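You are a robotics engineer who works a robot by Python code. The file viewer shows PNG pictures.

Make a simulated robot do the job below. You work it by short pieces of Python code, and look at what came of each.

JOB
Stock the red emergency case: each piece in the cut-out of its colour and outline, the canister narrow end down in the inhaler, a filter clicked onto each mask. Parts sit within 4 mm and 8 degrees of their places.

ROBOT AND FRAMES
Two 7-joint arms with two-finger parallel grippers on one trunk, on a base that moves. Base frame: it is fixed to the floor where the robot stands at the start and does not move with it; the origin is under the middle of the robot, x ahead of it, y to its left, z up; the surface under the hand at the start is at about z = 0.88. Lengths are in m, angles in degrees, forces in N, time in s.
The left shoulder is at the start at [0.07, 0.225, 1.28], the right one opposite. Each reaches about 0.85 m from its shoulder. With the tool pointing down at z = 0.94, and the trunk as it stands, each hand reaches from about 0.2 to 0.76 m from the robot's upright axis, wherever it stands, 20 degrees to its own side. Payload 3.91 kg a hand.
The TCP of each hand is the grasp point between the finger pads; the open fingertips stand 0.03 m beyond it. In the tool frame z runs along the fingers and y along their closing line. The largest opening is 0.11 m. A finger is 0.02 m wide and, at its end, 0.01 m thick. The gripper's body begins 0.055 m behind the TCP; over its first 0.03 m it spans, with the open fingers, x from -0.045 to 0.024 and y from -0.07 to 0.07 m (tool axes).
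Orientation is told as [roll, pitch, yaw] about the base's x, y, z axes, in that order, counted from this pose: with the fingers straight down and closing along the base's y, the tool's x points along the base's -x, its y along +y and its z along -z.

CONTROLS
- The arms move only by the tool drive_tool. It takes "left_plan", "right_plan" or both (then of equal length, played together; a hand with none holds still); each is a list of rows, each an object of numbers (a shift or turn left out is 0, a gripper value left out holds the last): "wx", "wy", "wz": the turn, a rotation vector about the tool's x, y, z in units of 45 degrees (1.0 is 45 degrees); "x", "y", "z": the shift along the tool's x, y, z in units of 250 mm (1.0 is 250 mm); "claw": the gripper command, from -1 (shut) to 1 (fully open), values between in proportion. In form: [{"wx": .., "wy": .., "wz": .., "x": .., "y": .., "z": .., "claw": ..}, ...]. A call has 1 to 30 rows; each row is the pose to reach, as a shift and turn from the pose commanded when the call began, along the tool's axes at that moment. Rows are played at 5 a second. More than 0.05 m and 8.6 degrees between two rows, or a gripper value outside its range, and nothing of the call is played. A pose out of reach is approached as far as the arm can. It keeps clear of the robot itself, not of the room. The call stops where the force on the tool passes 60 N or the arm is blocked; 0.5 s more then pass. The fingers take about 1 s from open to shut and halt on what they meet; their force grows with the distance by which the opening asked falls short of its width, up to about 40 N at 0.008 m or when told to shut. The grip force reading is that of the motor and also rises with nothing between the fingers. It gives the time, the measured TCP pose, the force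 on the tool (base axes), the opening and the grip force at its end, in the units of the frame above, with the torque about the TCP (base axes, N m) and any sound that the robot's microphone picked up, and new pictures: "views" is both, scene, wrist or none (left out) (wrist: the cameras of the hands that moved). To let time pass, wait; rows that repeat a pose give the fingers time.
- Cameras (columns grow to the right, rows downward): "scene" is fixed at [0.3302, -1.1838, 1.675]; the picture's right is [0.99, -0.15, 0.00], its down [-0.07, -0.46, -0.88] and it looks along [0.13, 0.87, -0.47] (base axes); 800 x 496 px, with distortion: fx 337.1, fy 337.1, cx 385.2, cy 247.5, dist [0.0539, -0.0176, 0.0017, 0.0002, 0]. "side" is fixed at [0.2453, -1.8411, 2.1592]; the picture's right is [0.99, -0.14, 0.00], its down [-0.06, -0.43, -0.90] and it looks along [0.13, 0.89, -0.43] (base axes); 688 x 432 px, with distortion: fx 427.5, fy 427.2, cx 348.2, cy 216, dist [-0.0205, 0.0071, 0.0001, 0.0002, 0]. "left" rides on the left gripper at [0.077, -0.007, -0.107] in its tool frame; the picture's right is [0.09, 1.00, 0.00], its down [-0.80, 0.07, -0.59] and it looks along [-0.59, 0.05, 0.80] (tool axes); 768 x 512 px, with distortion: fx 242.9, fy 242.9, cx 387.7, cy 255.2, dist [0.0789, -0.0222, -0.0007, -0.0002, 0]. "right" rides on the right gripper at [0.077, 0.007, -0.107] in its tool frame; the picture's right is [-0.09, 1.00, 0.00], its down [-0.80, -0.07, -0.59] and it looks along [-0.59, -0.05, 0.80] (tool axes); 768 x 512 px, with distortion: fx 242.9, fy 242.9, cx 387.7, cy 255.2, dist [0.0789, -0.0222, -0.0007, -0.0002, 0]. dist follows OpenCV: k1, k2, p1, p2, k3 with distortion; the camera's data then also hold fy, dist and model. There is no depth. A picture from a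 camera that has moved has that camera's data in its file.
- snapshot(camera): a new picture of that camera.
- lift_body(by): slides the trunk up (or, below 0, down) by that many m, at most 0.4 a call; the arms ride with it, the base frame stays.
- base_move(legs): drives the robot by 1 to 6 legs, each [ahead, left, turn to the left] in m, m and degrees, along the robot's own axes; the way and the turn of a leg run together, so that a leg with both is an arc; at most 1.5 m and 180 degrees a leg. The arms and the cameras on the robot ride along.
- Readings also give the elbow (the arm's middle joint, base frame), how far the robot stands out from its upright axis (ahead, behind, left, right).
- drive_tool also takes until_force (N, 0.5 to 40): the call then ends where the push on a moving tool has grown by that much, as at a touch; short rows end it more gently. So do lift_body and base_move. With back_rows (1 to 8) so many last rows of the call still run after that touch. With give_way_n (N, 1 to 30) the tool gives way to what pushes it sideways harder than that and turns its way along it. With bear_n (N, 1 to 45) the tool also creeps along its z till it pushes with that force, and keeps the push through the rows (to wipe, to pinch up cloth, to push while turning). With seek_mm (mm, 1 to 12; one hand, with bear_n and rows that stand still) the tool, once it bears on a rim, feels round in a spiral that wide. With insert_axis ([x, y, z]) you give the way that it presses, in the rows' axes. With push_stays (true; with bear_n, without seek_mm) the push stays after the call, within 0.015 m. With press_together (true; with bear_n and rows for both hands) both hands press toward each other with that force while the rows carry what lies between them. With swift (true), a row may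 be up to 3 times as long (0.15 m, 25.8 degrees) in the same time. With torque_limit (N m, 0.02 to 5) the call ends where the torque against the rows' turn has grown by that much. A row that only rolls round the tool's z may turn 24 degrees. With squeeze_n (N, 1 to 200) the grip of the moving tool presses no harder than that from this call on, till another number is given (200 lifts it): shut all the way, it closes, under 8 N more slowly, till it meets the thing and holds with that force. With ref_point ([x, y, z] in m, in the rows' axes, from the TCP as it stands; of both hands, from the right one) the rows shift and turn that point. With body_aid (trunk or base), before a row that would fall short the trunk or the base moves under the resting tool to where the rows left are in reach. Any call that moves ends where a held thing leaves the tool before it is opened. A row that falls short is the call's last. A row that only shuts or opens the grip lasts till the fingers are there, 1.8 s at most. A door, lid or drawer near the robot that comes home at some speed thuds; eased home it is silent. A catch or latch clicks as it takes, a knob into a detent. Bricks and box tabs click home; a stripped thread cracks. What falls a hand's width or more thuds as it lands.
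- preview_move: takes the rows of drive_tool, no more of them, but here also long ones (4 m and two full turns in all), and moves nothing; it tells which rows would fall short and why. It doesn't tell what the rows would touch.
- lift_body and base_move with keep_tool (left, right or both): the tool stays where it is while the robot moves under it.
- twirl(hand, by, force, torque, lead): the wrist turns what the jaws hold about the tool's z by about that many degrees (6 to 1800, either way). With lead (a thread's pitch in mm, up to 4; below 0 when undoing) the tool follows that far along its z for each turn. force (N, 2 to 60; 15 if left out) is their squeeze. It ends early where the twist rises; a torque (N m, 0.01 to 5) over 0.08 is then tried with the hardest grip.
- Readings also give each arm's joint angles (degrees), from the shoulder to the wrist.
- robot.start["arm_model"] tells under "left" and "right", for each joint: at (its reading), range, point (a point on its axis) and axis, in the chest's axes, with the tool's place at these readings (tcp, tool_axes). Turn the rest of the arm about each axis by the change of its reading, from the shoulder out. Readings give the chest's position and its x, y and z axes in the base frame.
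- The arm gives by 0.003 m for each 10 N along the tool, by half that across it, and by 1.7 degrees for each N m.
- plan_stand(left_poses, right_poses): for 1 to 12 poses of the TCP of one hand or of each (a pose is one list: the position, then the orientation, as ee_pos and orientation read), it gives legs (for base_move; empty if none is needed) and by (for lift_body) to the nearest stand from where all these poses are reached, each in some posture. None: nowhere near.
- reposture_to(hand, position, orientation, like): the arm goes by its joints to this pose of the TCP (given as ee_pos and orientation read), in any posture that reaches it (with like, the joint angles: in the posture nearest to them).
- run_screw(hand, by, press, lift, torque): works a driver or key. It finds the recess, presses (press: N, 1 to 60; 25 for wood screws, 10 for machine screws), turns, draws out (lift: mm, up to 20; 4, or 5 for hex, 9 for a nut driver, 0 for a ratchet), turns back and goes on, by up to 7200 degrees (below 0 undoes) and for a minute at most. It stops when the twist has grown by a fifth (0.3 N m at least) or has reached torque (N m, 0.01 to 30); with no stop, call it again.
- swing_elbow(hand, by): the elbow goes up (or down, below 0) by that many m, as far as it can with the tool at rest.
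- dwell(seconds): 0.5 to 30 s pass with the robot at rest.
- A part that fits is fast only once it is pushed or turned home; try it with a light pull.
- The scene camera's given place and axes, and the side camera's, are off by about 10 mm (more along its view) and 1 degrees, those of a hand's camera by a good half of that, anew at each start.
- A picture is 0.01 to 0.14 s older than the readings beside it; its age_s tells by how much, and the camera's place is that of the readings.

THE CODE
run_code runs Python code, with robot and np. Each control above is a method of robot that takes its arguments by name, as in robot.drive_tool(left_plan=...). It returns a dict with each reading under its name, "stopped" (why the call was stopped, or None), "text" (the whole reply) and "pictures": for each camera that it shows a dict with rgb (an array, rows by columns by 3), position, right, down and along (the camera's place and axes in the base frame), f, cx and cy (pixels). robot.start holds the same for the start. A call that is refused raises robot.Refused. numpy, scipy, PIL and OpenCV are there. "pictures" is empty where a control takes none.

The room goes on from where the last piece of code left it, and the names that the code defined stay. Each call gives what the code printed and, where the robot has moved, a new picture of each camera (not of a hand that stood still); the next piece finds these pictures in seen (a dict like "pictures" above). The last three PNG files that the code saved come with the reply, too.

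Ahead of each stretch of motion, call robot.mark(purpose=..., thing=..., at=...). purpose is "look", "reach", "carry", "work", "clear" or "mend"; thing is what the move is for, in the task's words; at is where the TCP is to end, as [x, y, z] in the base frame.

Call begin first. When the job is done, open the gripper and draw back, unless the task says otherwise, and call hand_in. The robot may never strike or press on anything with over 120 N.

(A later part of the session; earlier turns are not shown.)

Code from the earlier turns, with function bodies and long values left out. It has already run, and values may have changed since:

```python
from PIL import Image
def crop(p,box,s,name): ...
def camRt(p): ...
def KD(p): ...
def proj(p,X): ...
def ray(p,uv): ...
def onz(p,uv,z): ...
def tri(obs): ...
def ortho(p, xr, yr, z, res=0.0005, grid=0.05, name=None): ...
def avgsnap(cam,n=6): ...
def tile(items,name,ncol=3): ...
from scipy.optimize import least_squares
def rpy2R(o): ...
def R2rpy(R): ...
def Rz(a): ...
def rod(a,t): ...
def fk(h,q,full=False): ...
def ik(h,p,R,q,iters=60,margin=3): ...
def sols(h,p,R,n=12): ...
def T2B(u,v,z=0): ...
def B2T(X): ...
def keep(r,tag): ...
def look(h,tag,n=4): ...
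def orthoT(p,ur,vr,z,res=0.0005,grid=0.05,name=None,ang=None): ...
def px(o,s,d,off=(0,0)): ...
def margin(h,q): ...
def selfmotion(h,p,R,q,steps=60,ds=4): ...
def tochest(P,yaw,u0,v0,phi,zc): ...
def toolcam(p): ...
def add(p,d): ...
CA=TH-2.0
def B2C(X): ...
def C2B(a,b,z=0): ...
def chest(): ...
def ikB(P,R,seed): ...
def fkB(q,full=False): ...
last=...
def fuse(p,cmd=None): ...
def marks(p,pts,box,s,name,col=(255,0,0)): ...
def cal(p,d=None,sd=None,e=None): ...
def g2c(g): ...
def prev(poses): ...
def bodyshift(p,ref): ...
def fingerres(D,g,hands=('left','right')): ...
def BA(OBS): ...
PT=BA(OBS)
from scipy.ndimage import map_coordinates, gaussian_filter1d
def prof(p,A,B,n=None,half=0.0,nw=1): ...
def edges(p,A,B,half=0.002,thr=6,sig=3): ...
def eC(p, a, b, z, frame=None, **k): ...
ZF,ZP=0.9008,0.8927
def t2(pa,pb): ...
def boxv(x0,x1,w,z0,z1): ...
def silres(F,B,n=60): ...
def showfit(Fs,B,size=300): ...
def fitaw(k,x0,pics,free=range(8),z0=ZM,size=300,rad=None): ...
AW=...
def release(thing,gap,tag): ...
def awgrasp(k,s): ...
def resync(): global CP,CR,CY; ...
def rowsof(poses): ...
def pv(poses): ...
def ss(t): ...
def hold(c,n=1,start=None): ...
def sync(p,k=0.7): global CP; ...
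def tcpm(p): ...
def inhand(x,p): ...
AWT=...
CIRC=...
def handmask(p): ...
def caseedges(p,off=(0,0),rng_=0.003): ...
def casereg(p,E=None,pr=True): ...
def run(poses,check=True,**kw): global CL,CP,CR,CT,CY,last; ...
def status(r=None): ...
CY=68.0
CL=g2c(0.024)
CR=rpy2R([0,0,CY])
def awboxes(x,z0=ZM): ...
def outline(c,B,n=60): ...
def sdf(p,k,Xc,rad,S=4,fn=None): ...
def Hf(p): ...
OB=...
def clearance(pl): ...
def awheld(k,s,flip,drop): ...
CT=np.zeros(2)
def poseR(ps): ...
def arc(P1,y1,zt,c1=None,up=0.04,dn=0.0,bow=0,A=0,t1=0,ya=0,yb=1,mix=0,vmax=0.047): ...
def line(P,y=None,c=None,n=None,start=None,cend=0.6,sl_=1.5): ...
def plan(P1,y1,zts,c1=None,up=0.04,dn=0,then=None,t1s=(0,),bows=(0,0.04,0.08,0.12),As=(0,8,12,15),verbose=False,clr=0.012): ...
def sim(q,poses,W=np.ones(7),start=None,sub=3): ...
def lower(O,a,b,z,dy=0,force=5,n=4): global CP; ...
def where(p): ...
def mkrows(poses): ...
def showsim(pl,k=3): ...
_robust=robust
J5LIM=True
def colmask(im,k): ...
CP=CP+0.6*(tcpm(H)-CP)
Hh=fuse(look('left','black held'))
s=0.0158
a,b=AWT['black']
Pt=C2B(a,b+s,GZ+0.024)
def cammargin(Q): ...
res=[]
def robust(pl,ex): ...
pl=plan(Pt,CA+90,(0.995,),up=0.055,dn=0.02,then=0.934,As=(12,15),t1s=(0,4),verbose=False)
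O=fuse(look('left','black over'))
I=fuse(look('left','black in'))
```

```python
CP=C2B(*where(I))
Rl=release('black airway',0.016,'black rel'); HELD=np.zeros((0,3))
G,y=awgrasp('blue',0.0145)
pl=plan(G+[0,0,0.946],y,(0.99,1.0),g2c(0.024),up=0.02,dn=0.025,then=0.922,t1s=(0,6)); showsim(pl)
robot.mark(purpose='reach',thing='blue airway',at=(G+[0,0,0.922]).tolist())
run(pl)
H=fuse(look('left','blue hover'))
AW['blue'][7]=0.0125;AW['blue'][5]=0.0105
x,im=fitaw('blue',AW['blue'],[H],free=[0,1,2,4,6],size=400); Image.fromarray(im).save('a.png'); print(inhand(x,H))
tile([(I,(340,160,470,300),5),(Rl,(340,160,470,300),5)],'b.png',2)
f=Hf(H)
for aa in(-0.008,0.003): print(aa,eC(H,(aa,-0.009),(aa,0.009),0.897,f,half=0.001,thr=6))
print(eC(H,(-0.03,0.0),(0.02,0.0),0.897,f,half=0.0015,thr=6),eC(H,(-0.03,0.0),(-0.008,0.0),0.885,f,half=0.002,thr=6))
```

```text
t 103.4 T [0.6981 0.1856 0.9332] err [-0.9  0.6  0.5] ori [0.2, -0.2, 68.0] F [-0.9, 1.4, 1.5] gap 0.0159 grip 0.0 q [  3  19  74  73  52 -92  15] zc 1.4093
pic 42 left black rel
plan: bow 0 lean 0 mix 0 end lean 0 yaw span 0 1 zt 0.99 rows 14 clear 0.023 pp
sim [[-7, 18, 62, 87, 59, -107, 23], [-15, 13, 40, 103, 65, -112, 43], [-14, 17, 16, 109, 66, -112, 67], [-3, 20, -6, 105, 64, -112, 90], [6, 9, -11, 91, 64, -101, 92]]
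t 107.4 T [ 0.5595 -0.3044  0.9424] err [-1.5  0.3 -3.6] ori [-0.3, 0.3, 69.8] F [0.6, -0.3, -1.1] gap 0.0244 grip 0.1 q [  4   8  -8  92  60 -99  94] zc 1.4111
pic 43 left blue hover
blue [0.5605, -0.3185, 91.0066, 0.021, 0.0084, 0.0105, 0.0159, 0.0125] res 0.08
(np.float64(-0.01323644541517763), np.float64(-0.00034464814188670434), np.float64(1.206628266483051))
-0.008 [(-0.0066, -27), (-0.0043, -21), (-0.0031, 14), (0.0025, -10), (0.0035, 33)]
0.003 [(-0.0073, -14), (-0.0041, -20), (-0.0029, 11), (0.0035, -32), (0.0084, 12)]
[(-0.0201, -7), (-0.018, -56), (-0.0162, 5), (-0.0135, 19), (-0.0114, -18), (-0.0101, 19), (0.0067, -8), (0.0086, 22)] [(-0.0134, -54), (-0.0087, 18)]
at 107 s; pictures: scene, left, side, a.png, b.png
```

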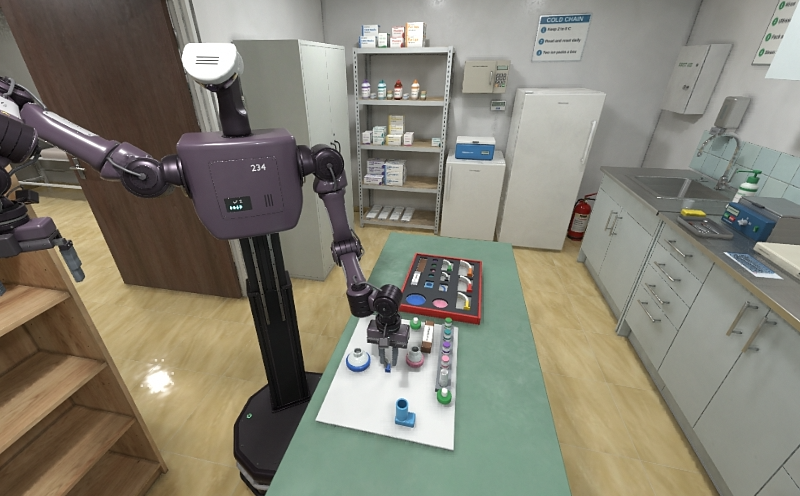

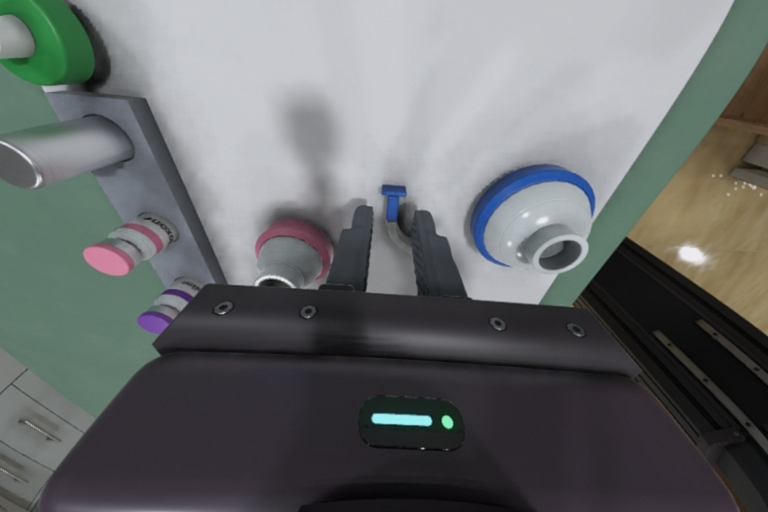

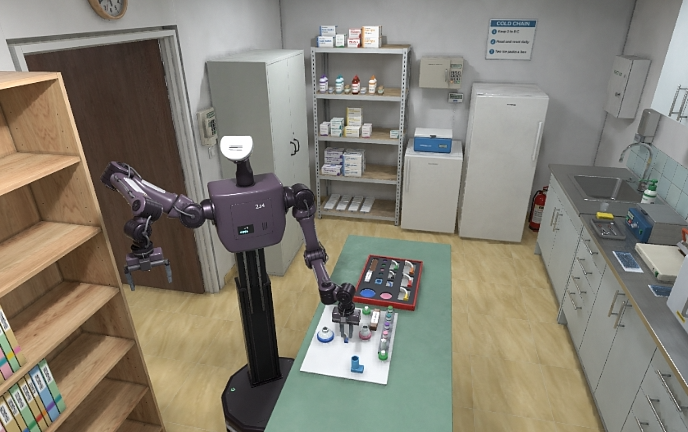

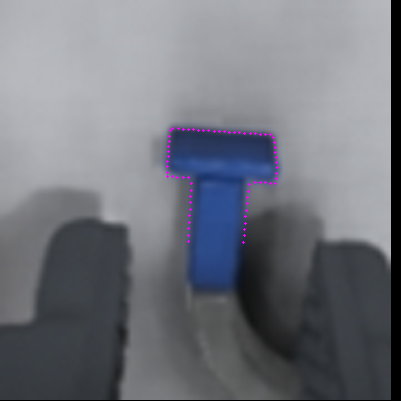

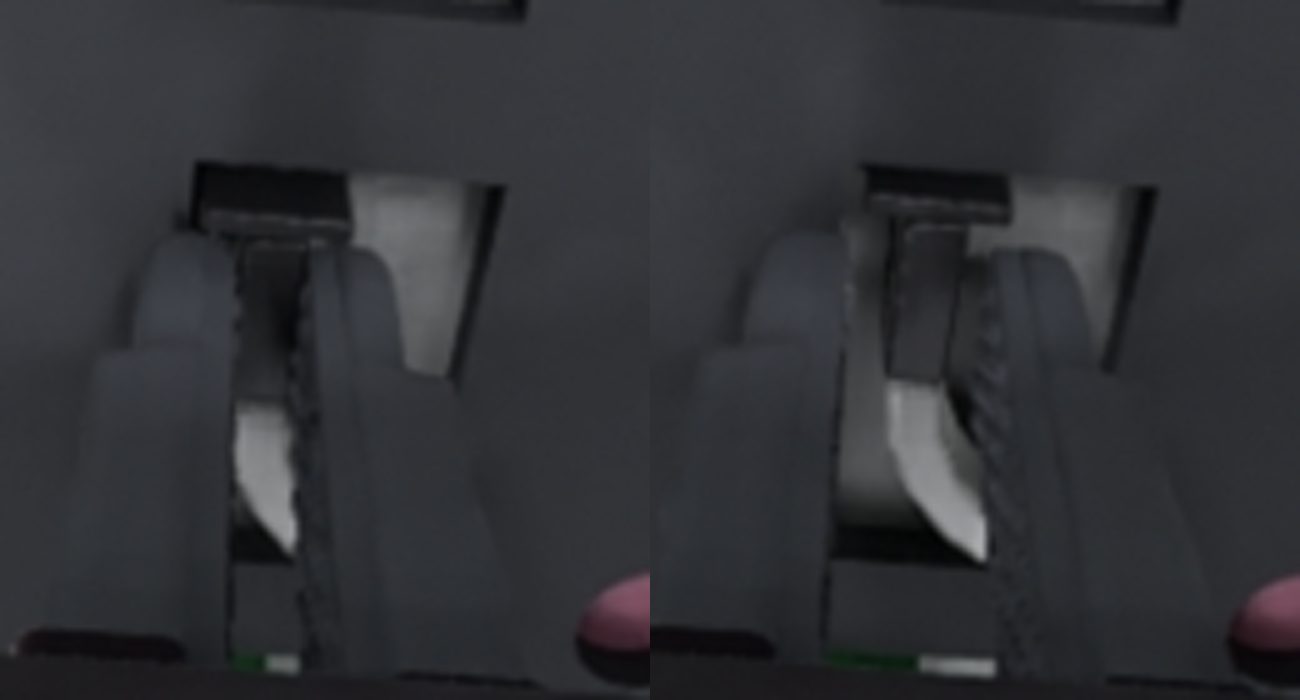

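```python
DW=np.eye(3)
CP=CP+0.8*(tcpm(H)-CP)
P=f(0.0014,-0.0003,0.9235)
pl=line(P,CY+0.5,n=2); pl+=hold(-1,start=pl[-1]); run(pl)
Hh=fuse(look('left','blue held')); sync(Hh,0.5)
e=eC(Hh,(-0.03,0),(-0.008,0),0.885,Hf(Hh),half=0.002,thr=8); print(e,eC(Hh,(-0.03,0),(0.02,0),0.897,Hf(Hh),half=0.001,thr=8))
GZ=tcpm(Hh)[2]; s=-min(e,key=lambda t:t[1])[0]; print(GZ,s)
assert 0.012<s<0.018 and 0.004<last['left_finger_gap']<0.009
AWT['blue']=(0.6894,0.1228); a,b=AWT['blue']; Pt=C2B(a,b+s,GZ+0.024)
HELD=awheld('blue',s,False,GZ-0.885)
pl=plan(Pt,CA+90,(0.995,1.005),up=0.05,dn=0.02,then=0.934,t1s=(0,4)); showsim(pl)
robot.mark(purpose='carry',thing='blue airway to its cut-out',at=[*Pt[:2].tolist(),0.9335])
run(pl)
O=fuse(look('left','blue over')); o,v,_,_=casereg(O); print(where(O),a,b+s)
tile([(Hh,(350,160,450,300),4),(O,(350,160,450,300),4)],'a.png',2)
```

```text
t 109.8 T [ 0.5612 -0.3039  0.924 ] err [0.7 0.  0.5] ori [0.0, -0.1, 70.2] F [0.8, 0.1, 0.8] gap 0.0069 grip 23.5 q [  4   4  -5  89  59 -95  91] zc 1.4111
pic 44 left blue held
sync mm [0.5 0.7 0.2]
[(-0.0151, -57), (-0.0097, 13), (-0.0085, -7)] [(-0.022, -8), (-0.0201, -60), (-0.015, 13), (-0.0139, -8), (-0.0127, -14), (-0.0117, 24), (-0.0107, -9), (-0.0032, -11), (0.0068, 32), (0.008, -10), (0.0108, 8)]
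0.9237174514646802 0.0151
plan: bow 0 lean 0 mix 0 end lean 0 yaw span 0 1 zt 0.995 rows 13 clear 0.028 pp
sim [[5, 9, -10, 93, 60, -101, 95], [-6, 19, 0, 107, 61, -111, 87], [-14, 15, 23, 108, 62, -111, 64], [-12, 14, 46, 99, 59, -111, 42], [-1, 13, 62, 84, 55, -98, 26]]
t 112.9 T [0.6941 0.1123 0.9484] err [ 0.3 -1.5  0.7] ori [0.0, 0.2, 67.8] F [0.8, 0.0, -0.3] gap 0.0069 grip 24.4 q [ -1  12  63  85  49 -98  30] zc 1.4111
pic 45 left blue over
blue over n 67 case seen at offset mm [-0.15  0.62] deg -0.03 dz -0.02 mad 0.13
[0.6905 0.1356 0.9481] 0.6894 0.1379
at 113 s; pictures: scene, left, side, a.png
```

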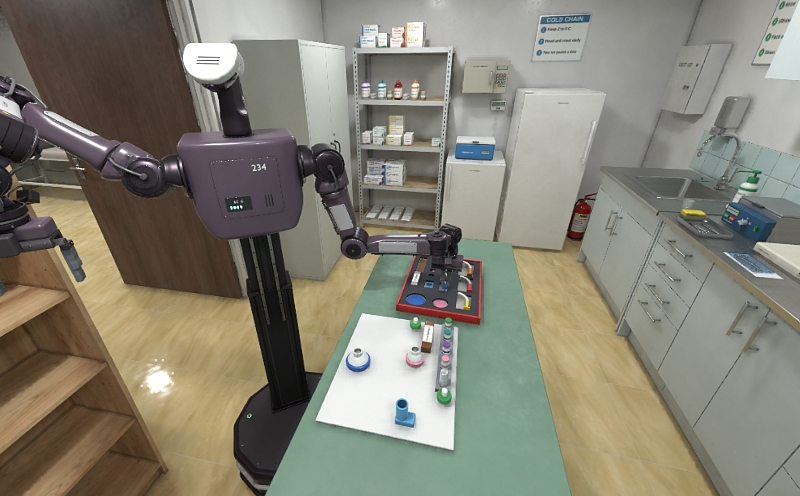

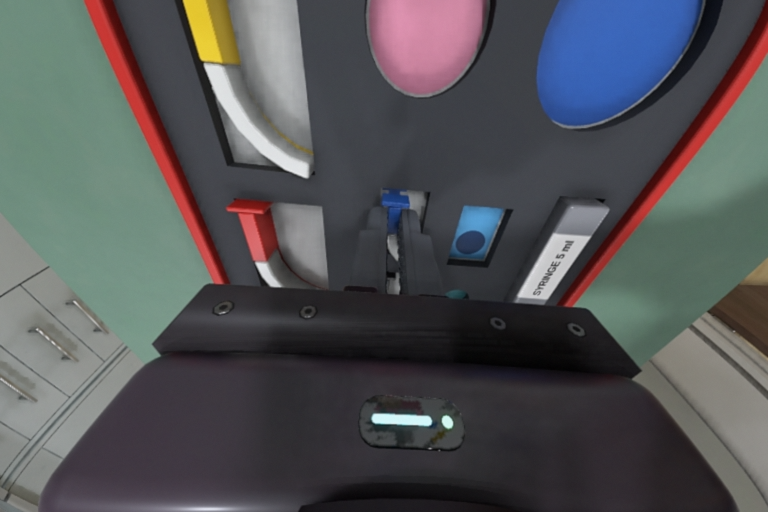

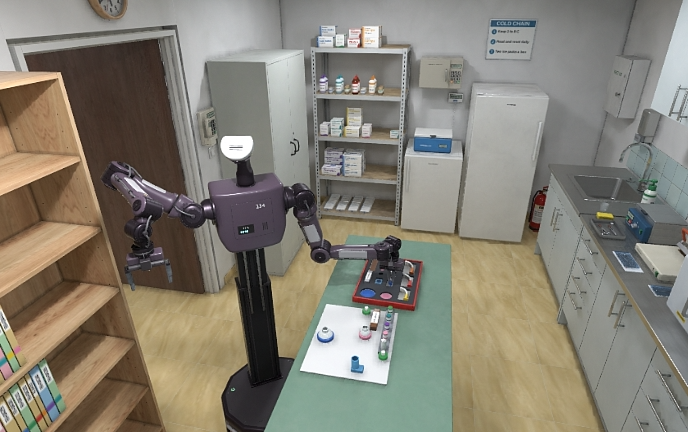

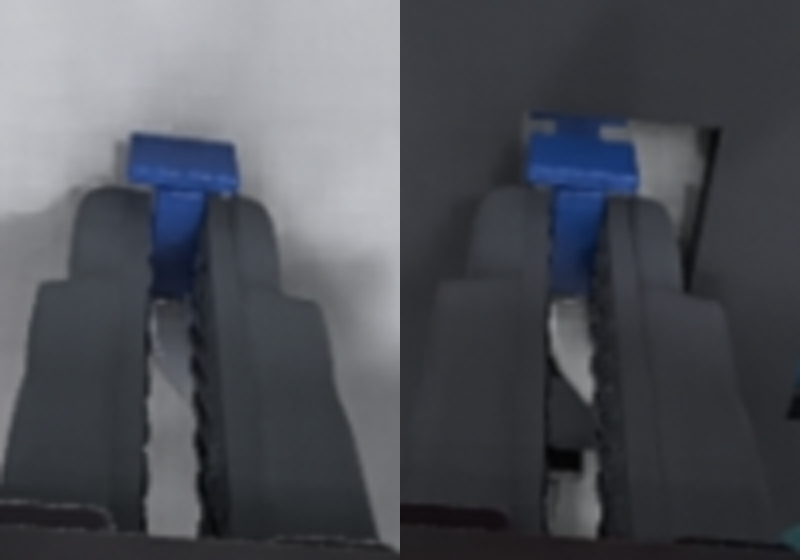

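```python
crop(O,(170,0,350,290),5,'a.png')
ims=[orthoT(cal(O),(0.72,0.81),(0.05,0.19),z,0.00015,0.01,None,CA) for z in(ZF,0.9085)]
Image.fromarray(np.vstack(ims)).save('b.png')
sc=avgsnap('scene',8); crop(sc,(440,255,490,320),14,'c.png')
```

```text
at 113 s; pictures: a.png, b.png, c.png
```

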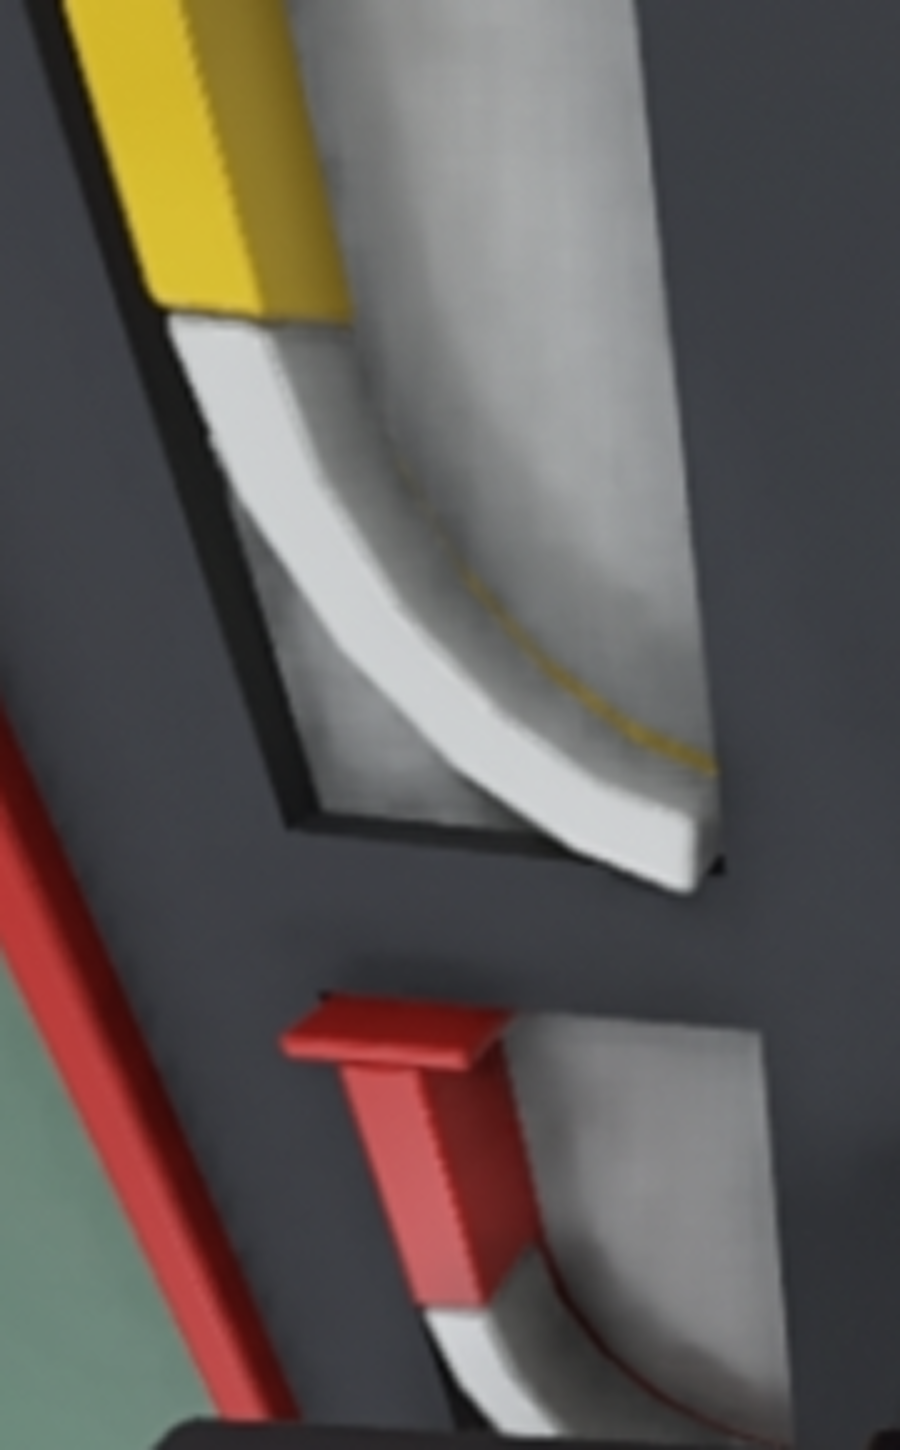

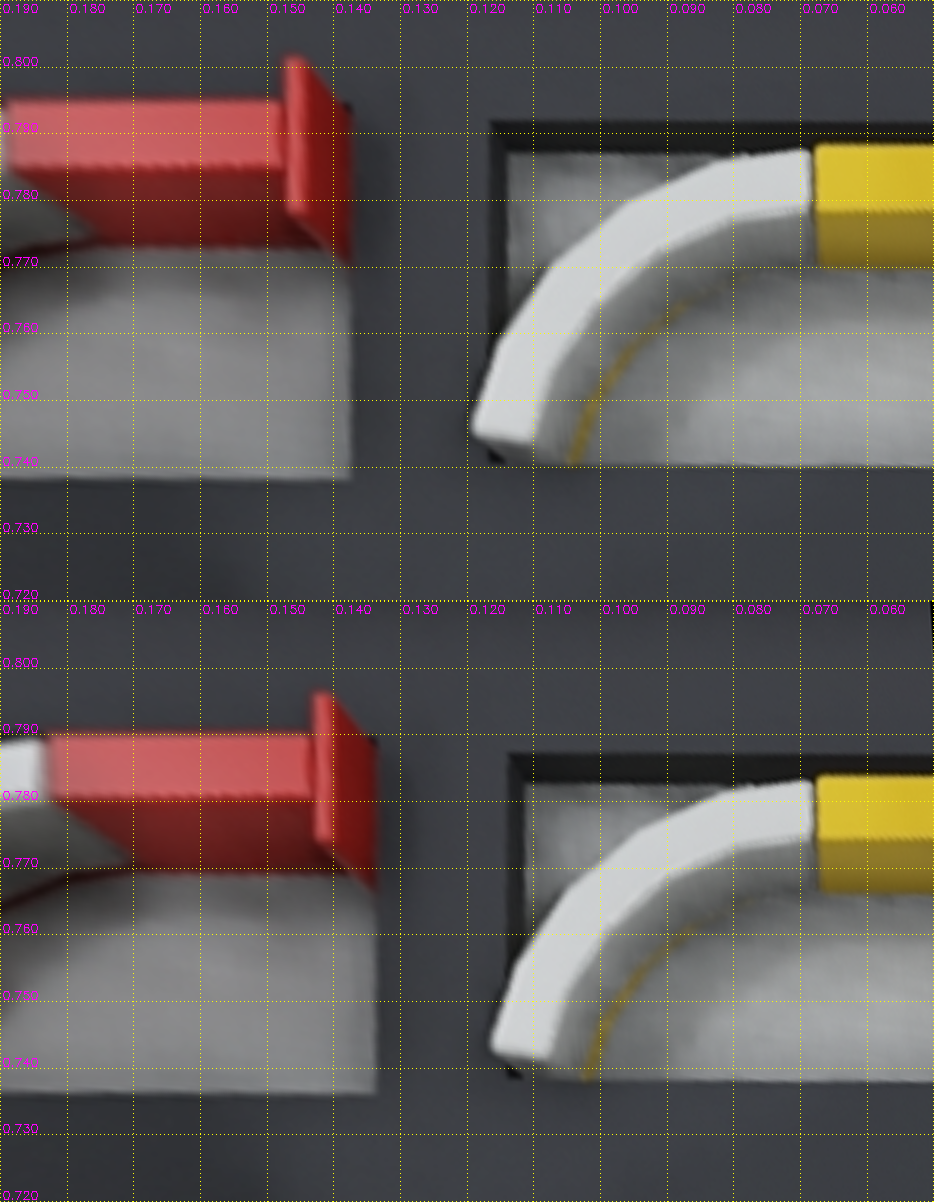

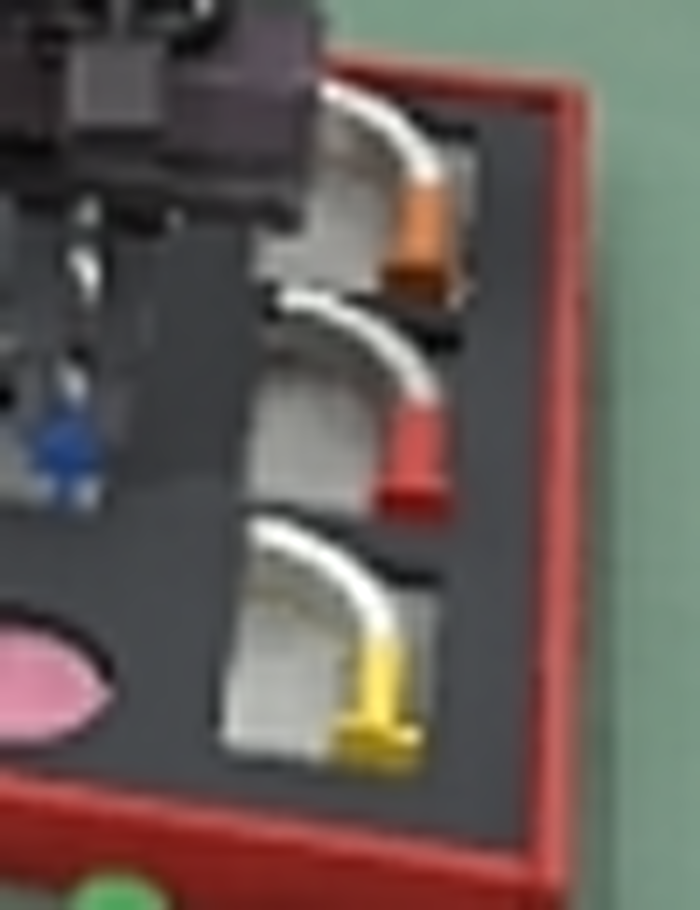

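```python
st=lower(O,a+0.0003,b+s-0.0003,0.9338)
I=fuse(look('left','blue in')); print(where(I),(a,b+s))
crop(I,(320,140,480,310),4,'a.png')
```

```text
shift mm [-0.8  2. ] z meas 0.9481
t 114.9 T [0.6918 0.1157 0.9345] err [-2.3  2.2  0.7] ori [0.0, 0.2, 67.8] F [-0.3, 0.1, 0.0] gap 0.0069 grip 23.5 q [  1  11  65  83  49 -95  29] zc 1.4111
pic 46 left blue in
[0.6878 0.138  0.9337] (0.6894, 0.1379)
at 115 s; pictures: scene, left, side, a.png
```

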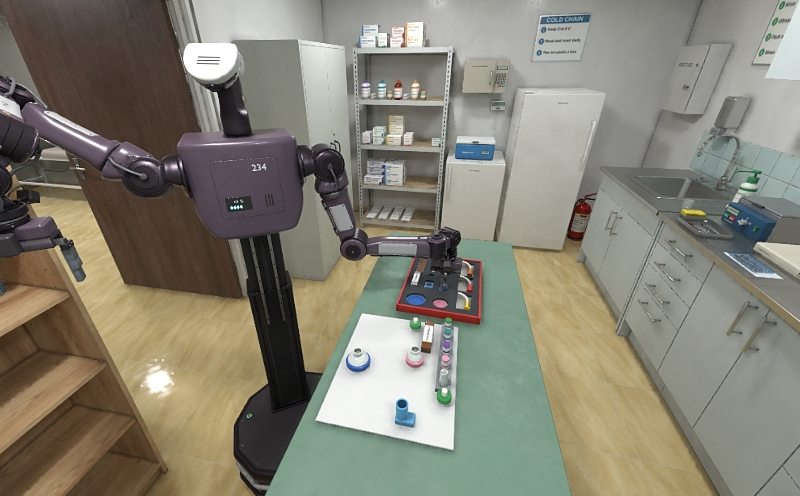

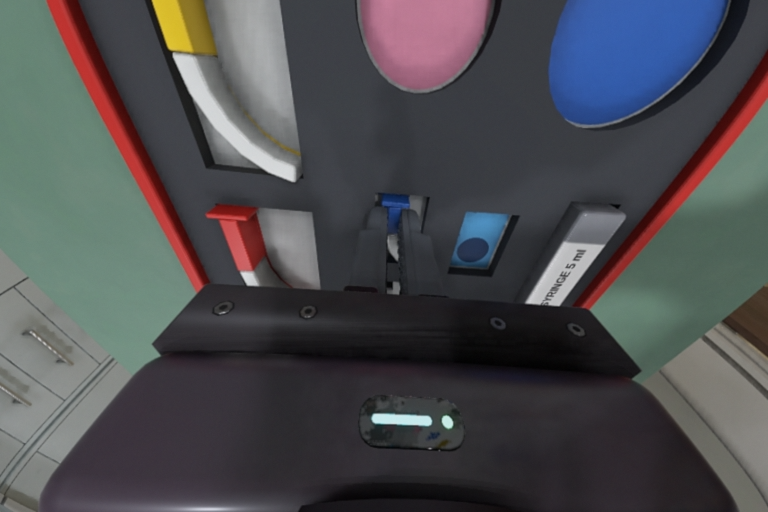

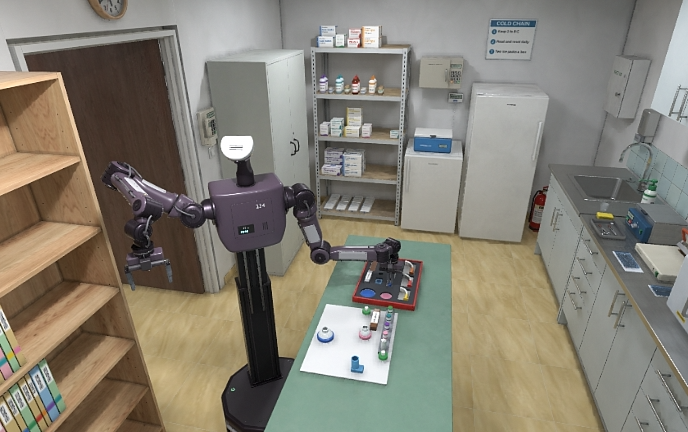

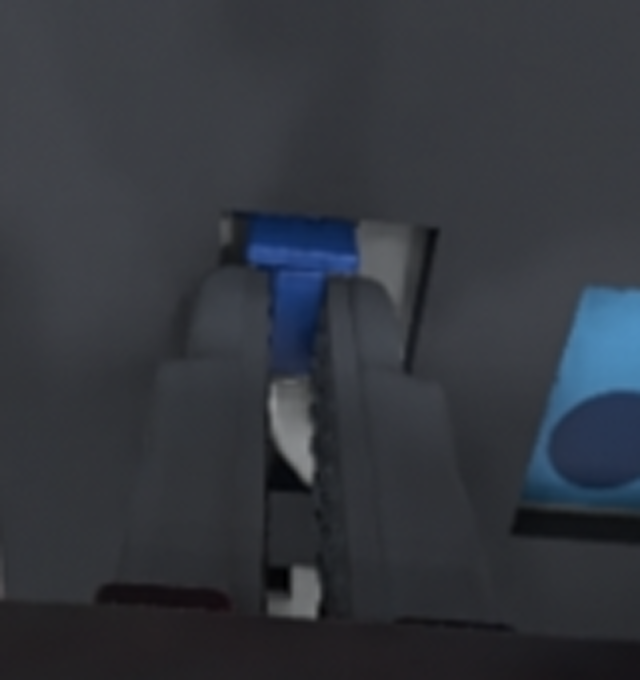

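```python
CP=C2B(*where(I)); Q1=CP+C2B(0.0012,0,0)
robot.mark(purpose='clear',thing='blue airway',at=(Q1+[0,0,0.03]).tolist())
run([(Q1,CY,CL,CT),(Q1,CY,g2c(0.016),CT)]); Rl=fuse(look('left','blue rel',3)); HELD=np.zeros((0,3))
tile([(I,(340,160,470,300),5),(Rl,(340,160,470,300),5)],'b.png',2)
V=PT['vt']; ob=OB.pop('vt'); ZV=0.9355; GV=0.944
pl=plan(np.r_[V[:2],0.982],CY,(0.995,1.0),g2c(0.036),up=0.025,dn=0.005,then=GV); showsim(pl)
robot.mark(purpose='reach',thing='teal vial',at=[*V[:2].tolist(),GV])
run(pl)
H=fuse(look('left','teal hover'))
orthoT(cal(H),(0.60,0.76),(-0.30,-0.08),ZV,0.0002,0.02,'a.png');
```

```text
t 115.8 T [0.6935 0.1143 0.9327] err [ 0.1  0.4 -1. ] ori [0.0, 0.2, 67.8] F [0.2, -0.1, 0.7] gap 0.0162 grip 0.1 q [  1  11  65  83  49 -95  29] zc 1.4111
pic 47 left blue rel
plan: bow 0 lean 0 mix 0 end lean 0 yaw span 0 1 zt 0.995 rows 9 clear 0.027 vg
sim [[-7, 15, 49, 94, 53, -109, 43], [-1, 18, 30, 92, 56, -109, 58], [10, 16, 19, 84, 56, -105, 67]]
t 118.7 T [ 0.7176 -0.1629  0.9802] err [-0.5  3.3 -1.8] ori [-0.2, 0.1, 67.9] F [0.7, -0.1, -0.4] gap 0.0358 grip 0.0 q [   8   16   20   85   55 -104   66] zc 1.4102
pic 48 left teal hover
at 119 s; pictures: scene, left, side, b.png, a.png
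```

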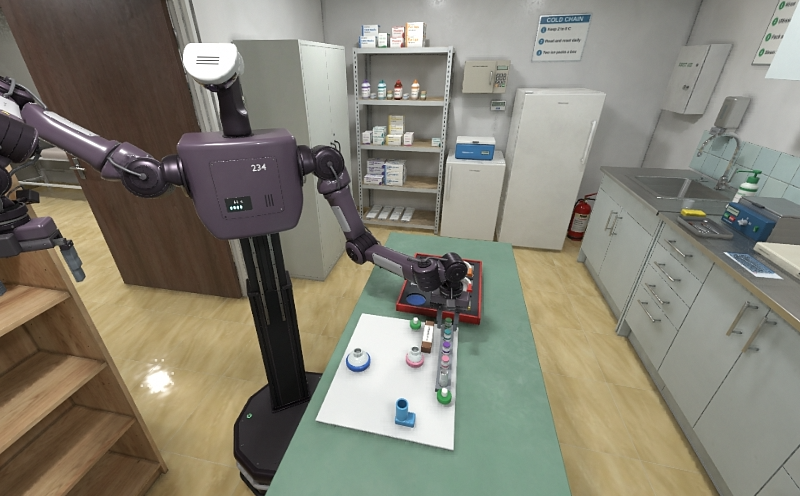

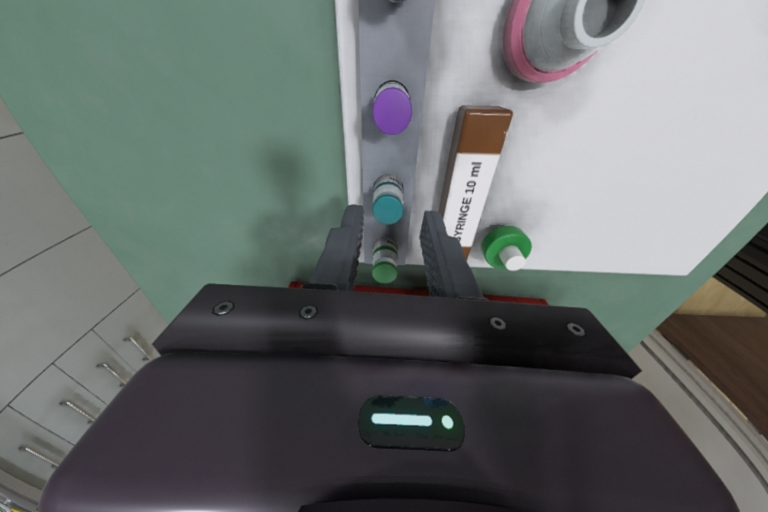

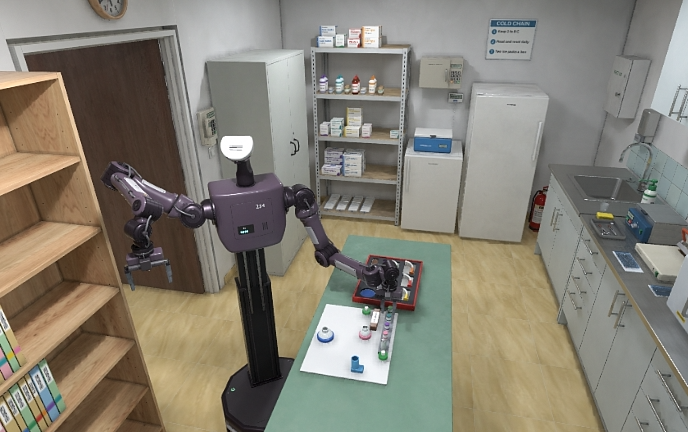

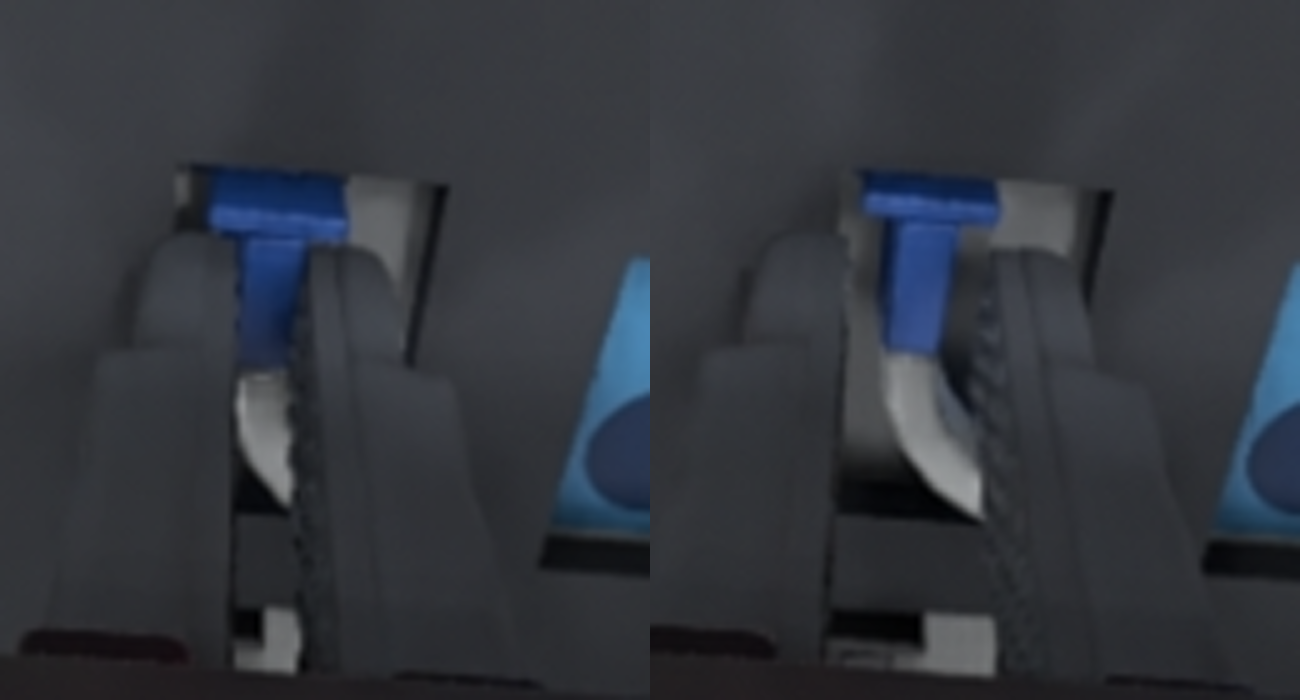

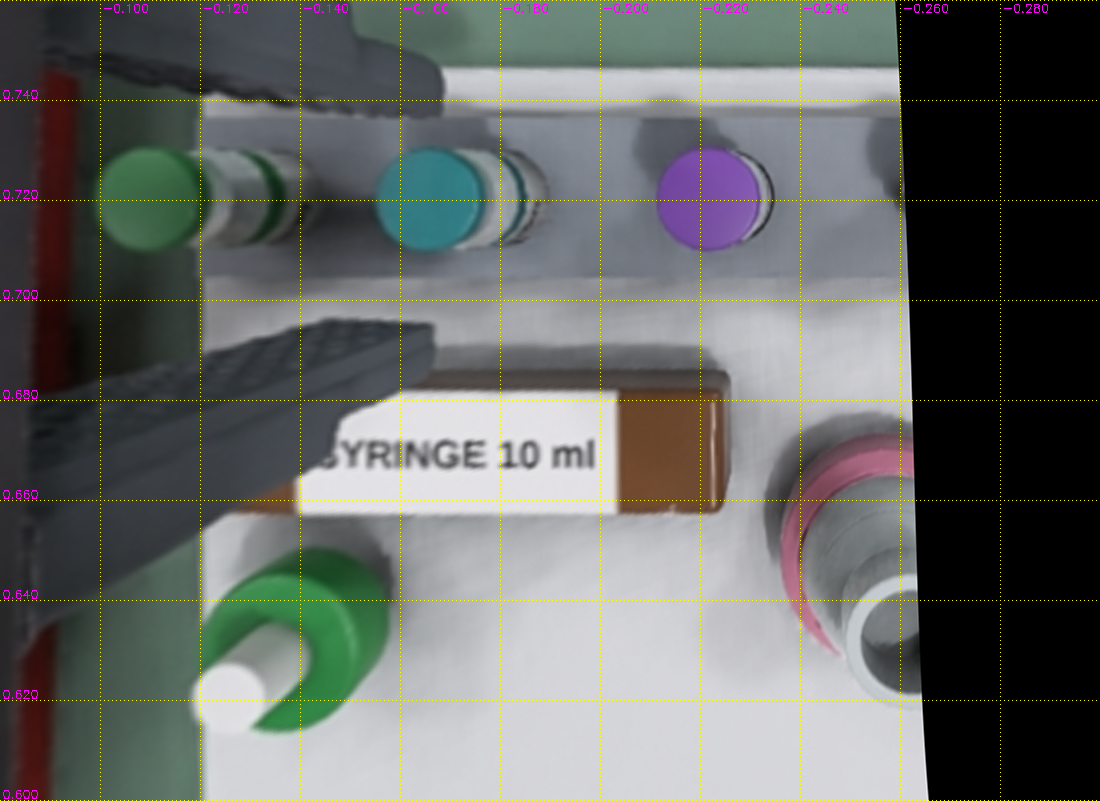

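```python
def circfit(p,X,r,rng_=0.003,skip=70,pol=0,usemask=True,it=3,fixr=False):
    c=cal(p); X=np.array(X,float); hm=handmask(p) if usemask else np.zeros((512,768)); rgb=p['rgb'].astype(float)
    for k in range(it):
        d=c['position'][:2]-X[:2]; ac=np.arctan2(d[1],d[0]); A=[];B=[]; R_=rng_ if k==0 else min(rng_,0.0015); s=np.linspace(-R_-.0005,R_+.0005,61)
        for t in np.linspace(0,2*np.pi,72,endpoint=False):
            if abs((np.degrees(t-ac)+180)%360-180)<skip: continue
            n=np.array([np.cos(t),np.sin(t),0]); uv=proj(c,X+np.outer(r+s,n))
            if uv.min()<2 or uv[:,0].max()>765 or uv[:,1].max()>509 or hm[int(uv[30,1]),int(uv[30,0])]: continue
            I=np.stack([map_coordinates(rgb[...,j],[uv[:,1],uv[:,0]],order=3,prefilter=False) for j in range(3)],-1)
            G=gaussian_filter1d(I,2,axis=0,order=1); g=np.linalg.norm(G,axis=1) if pol==0 else pol*G.mean(1)
            j=4+g[4:-4].argmax()
            if j in(4,56) or g[j]<0.25: continue
            A.append([n[0],n[1],1]);B.append(s[j])
        A=np.array(A);B=np.array(B)
        v=least_squares(lambda v:np.r_[(A@v-B)/0.00015,v[2]/(1e-5 if fixr else 0.002),v[:2]/0.005],np.zeros(3),loss='cauchy').x
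        X[:2]+=v[:2]; r+=v[2]
    print('circle',B2T(X).round(4),'r',round(r,4),'n',len(B),'mad',round(np.median(np.abs(A@v-B))*1000,2)); return X,r
def rel(X,p): return ((X-tcpm(p))@Rz(p['ori'][2]))
def pickvial(name,H,X0):
    global CP,HELD,GZ,IH,Hh
    X,r=circfit(H,np.r_[X0[:2],ZV],0.0103,0.004); assert 0.0092<r<0.0115
    CP=CP+0.8*(tcpm(H)-CP)
    pl=line(np.r_[X[:2],GV],n=3); pl+=hold(-1,start=pl[-1]); run(pl)
    Hh=fuse(look('left',name+' held')); sync(Hh,0.5); GZ=tcpm(Hh)[2]
    X,r=circfit(Hh,np.r_[tcpm(Hh)[:2],ZV],r,0.003,skip=0,usemask=False); IH=rel(X,Hh); print('in hand',IH.round(4))
    HELD=np.array([[x,y,GZ-0.885] for x in(-.011,.011) for y in(-.011,.011)])
pickvial('teal',H,V)
crop(Hh,(330,160,470,310),5,'a.png')
```

```text
circle [ 0.72   -0.1652  0.9355] r 0.0099 n 44 mad 0.07
t 121.9 T [ 0.7207 -0.1638  0.9453] err [0.7 1.4 1.3] ori [0.1, 0.0, 67.8] F [-0.6, -0.3, 1.0] gap 0.0213 grip 12.0 q [ 12  11  25  79  54 -97  63] zc 1.4102
pic 49 left teal held
sync mm [0.5 1.3 0.8]
circle [ 0.7213 -0.1649  0.9355] r 0.0102 n 64 mad 0.13
in hand [-0.0009 -0.0008 -0.0093]
at 122 s; pictures: scene, left, side, a.png
```

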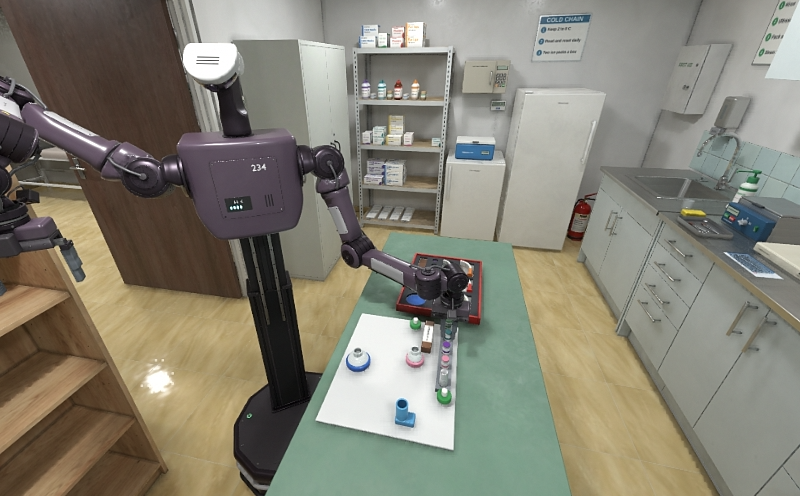

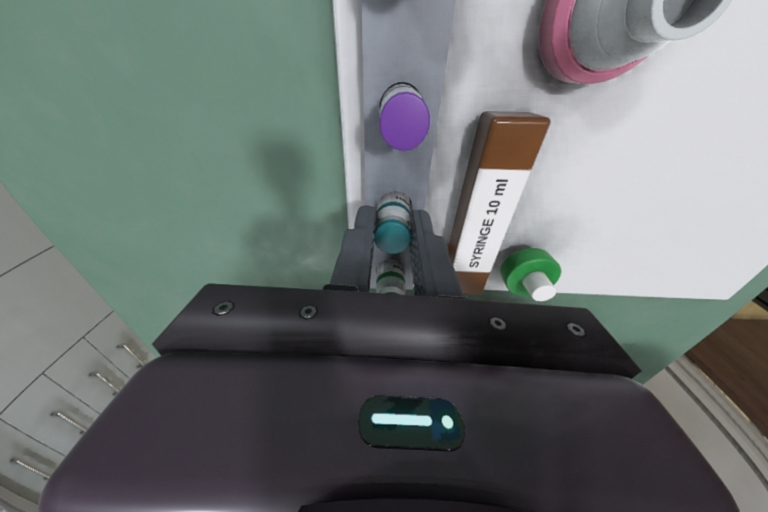

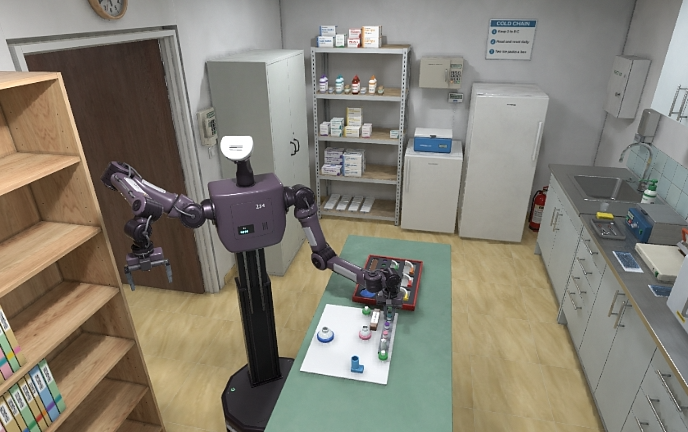

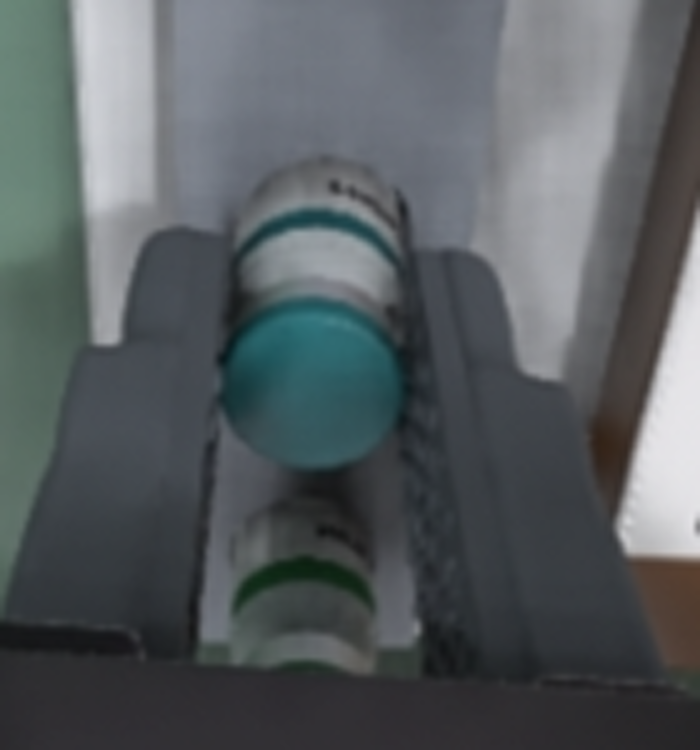

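```python
def tcp_for(a,b,yaw,z): 
    X=C2B(a,b,0)-Rz(yaw)@np.array([IH[0],IH[1],0]); X[2]=z; return X
a,b,_=CIRC['teal']; yw=CA+120
Pt=tcp_for(a,b,yw,GZ+0.022)
pl=plan(Pt,yw,(1.015,1.025),up=0.058,dn=0.025,then=GZ+0.005); showsim(pl)
robot.mark(purpose='carry',thing='teal vial to its hole',at=[*Pt[:2].tolist(),GZ+0.006])
run(pl)
O=fuse(look('left','teal over')); o,v,_,_=casereg(O); print(where(O),B2C(Pt))
X,r=circfit(O,tcpm(O)+Rz(CY)@IH,0.0102,0.002,skip=0,usemask=False); print(rel(X,O).round(4),B2C(X)[:2]-o,a,b)
tile([(Hh,(340,160,450,300),5),(O,(340,160,450,300),5)],'a.png',2)
```

```text
plan: bow 0.04 lean 8 mix 0 end lean 0 yaw span 0 1 zt 1.015 rows 12 clear 0.018 vg
sim [[5, 22, 23, 89, 56, -111, 67], [-6, 21, 41, 94, 59, -112, 60], [-14, 15, 59, 98, 62, -111, 51], [-10, 11, 71, 90, 62, -105, 41]]
t 124.9 T [0.6342 0.1983 0.9698] err [1.8 1.7 3. ] ori [0.1, -0.2, 97.7] F [0.1, -0.4, -1.3] gap 0.0213 grip 12.0 q [ -10   11   73   90   58 -105   43] zc 1.4105
pic 50 left teal over
teal over n 57 case seen at offset mm [-0.3   0.89] deg -0.09 dz 0.21 mad 0.07
[0.6273 0.2189 0.9694] [0.62517885 0.2185394  0.96680593]
circle [0.6347 0.1971 0.9603] r 0.0103 n 65 mad 0.13
[-0.0008 -0.0001 -0.0093] [0.62777426 0.21826388] 0.6263566365913678 0.2181319129796267
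at 125 s; pictures: scene, left, side, a.png
```

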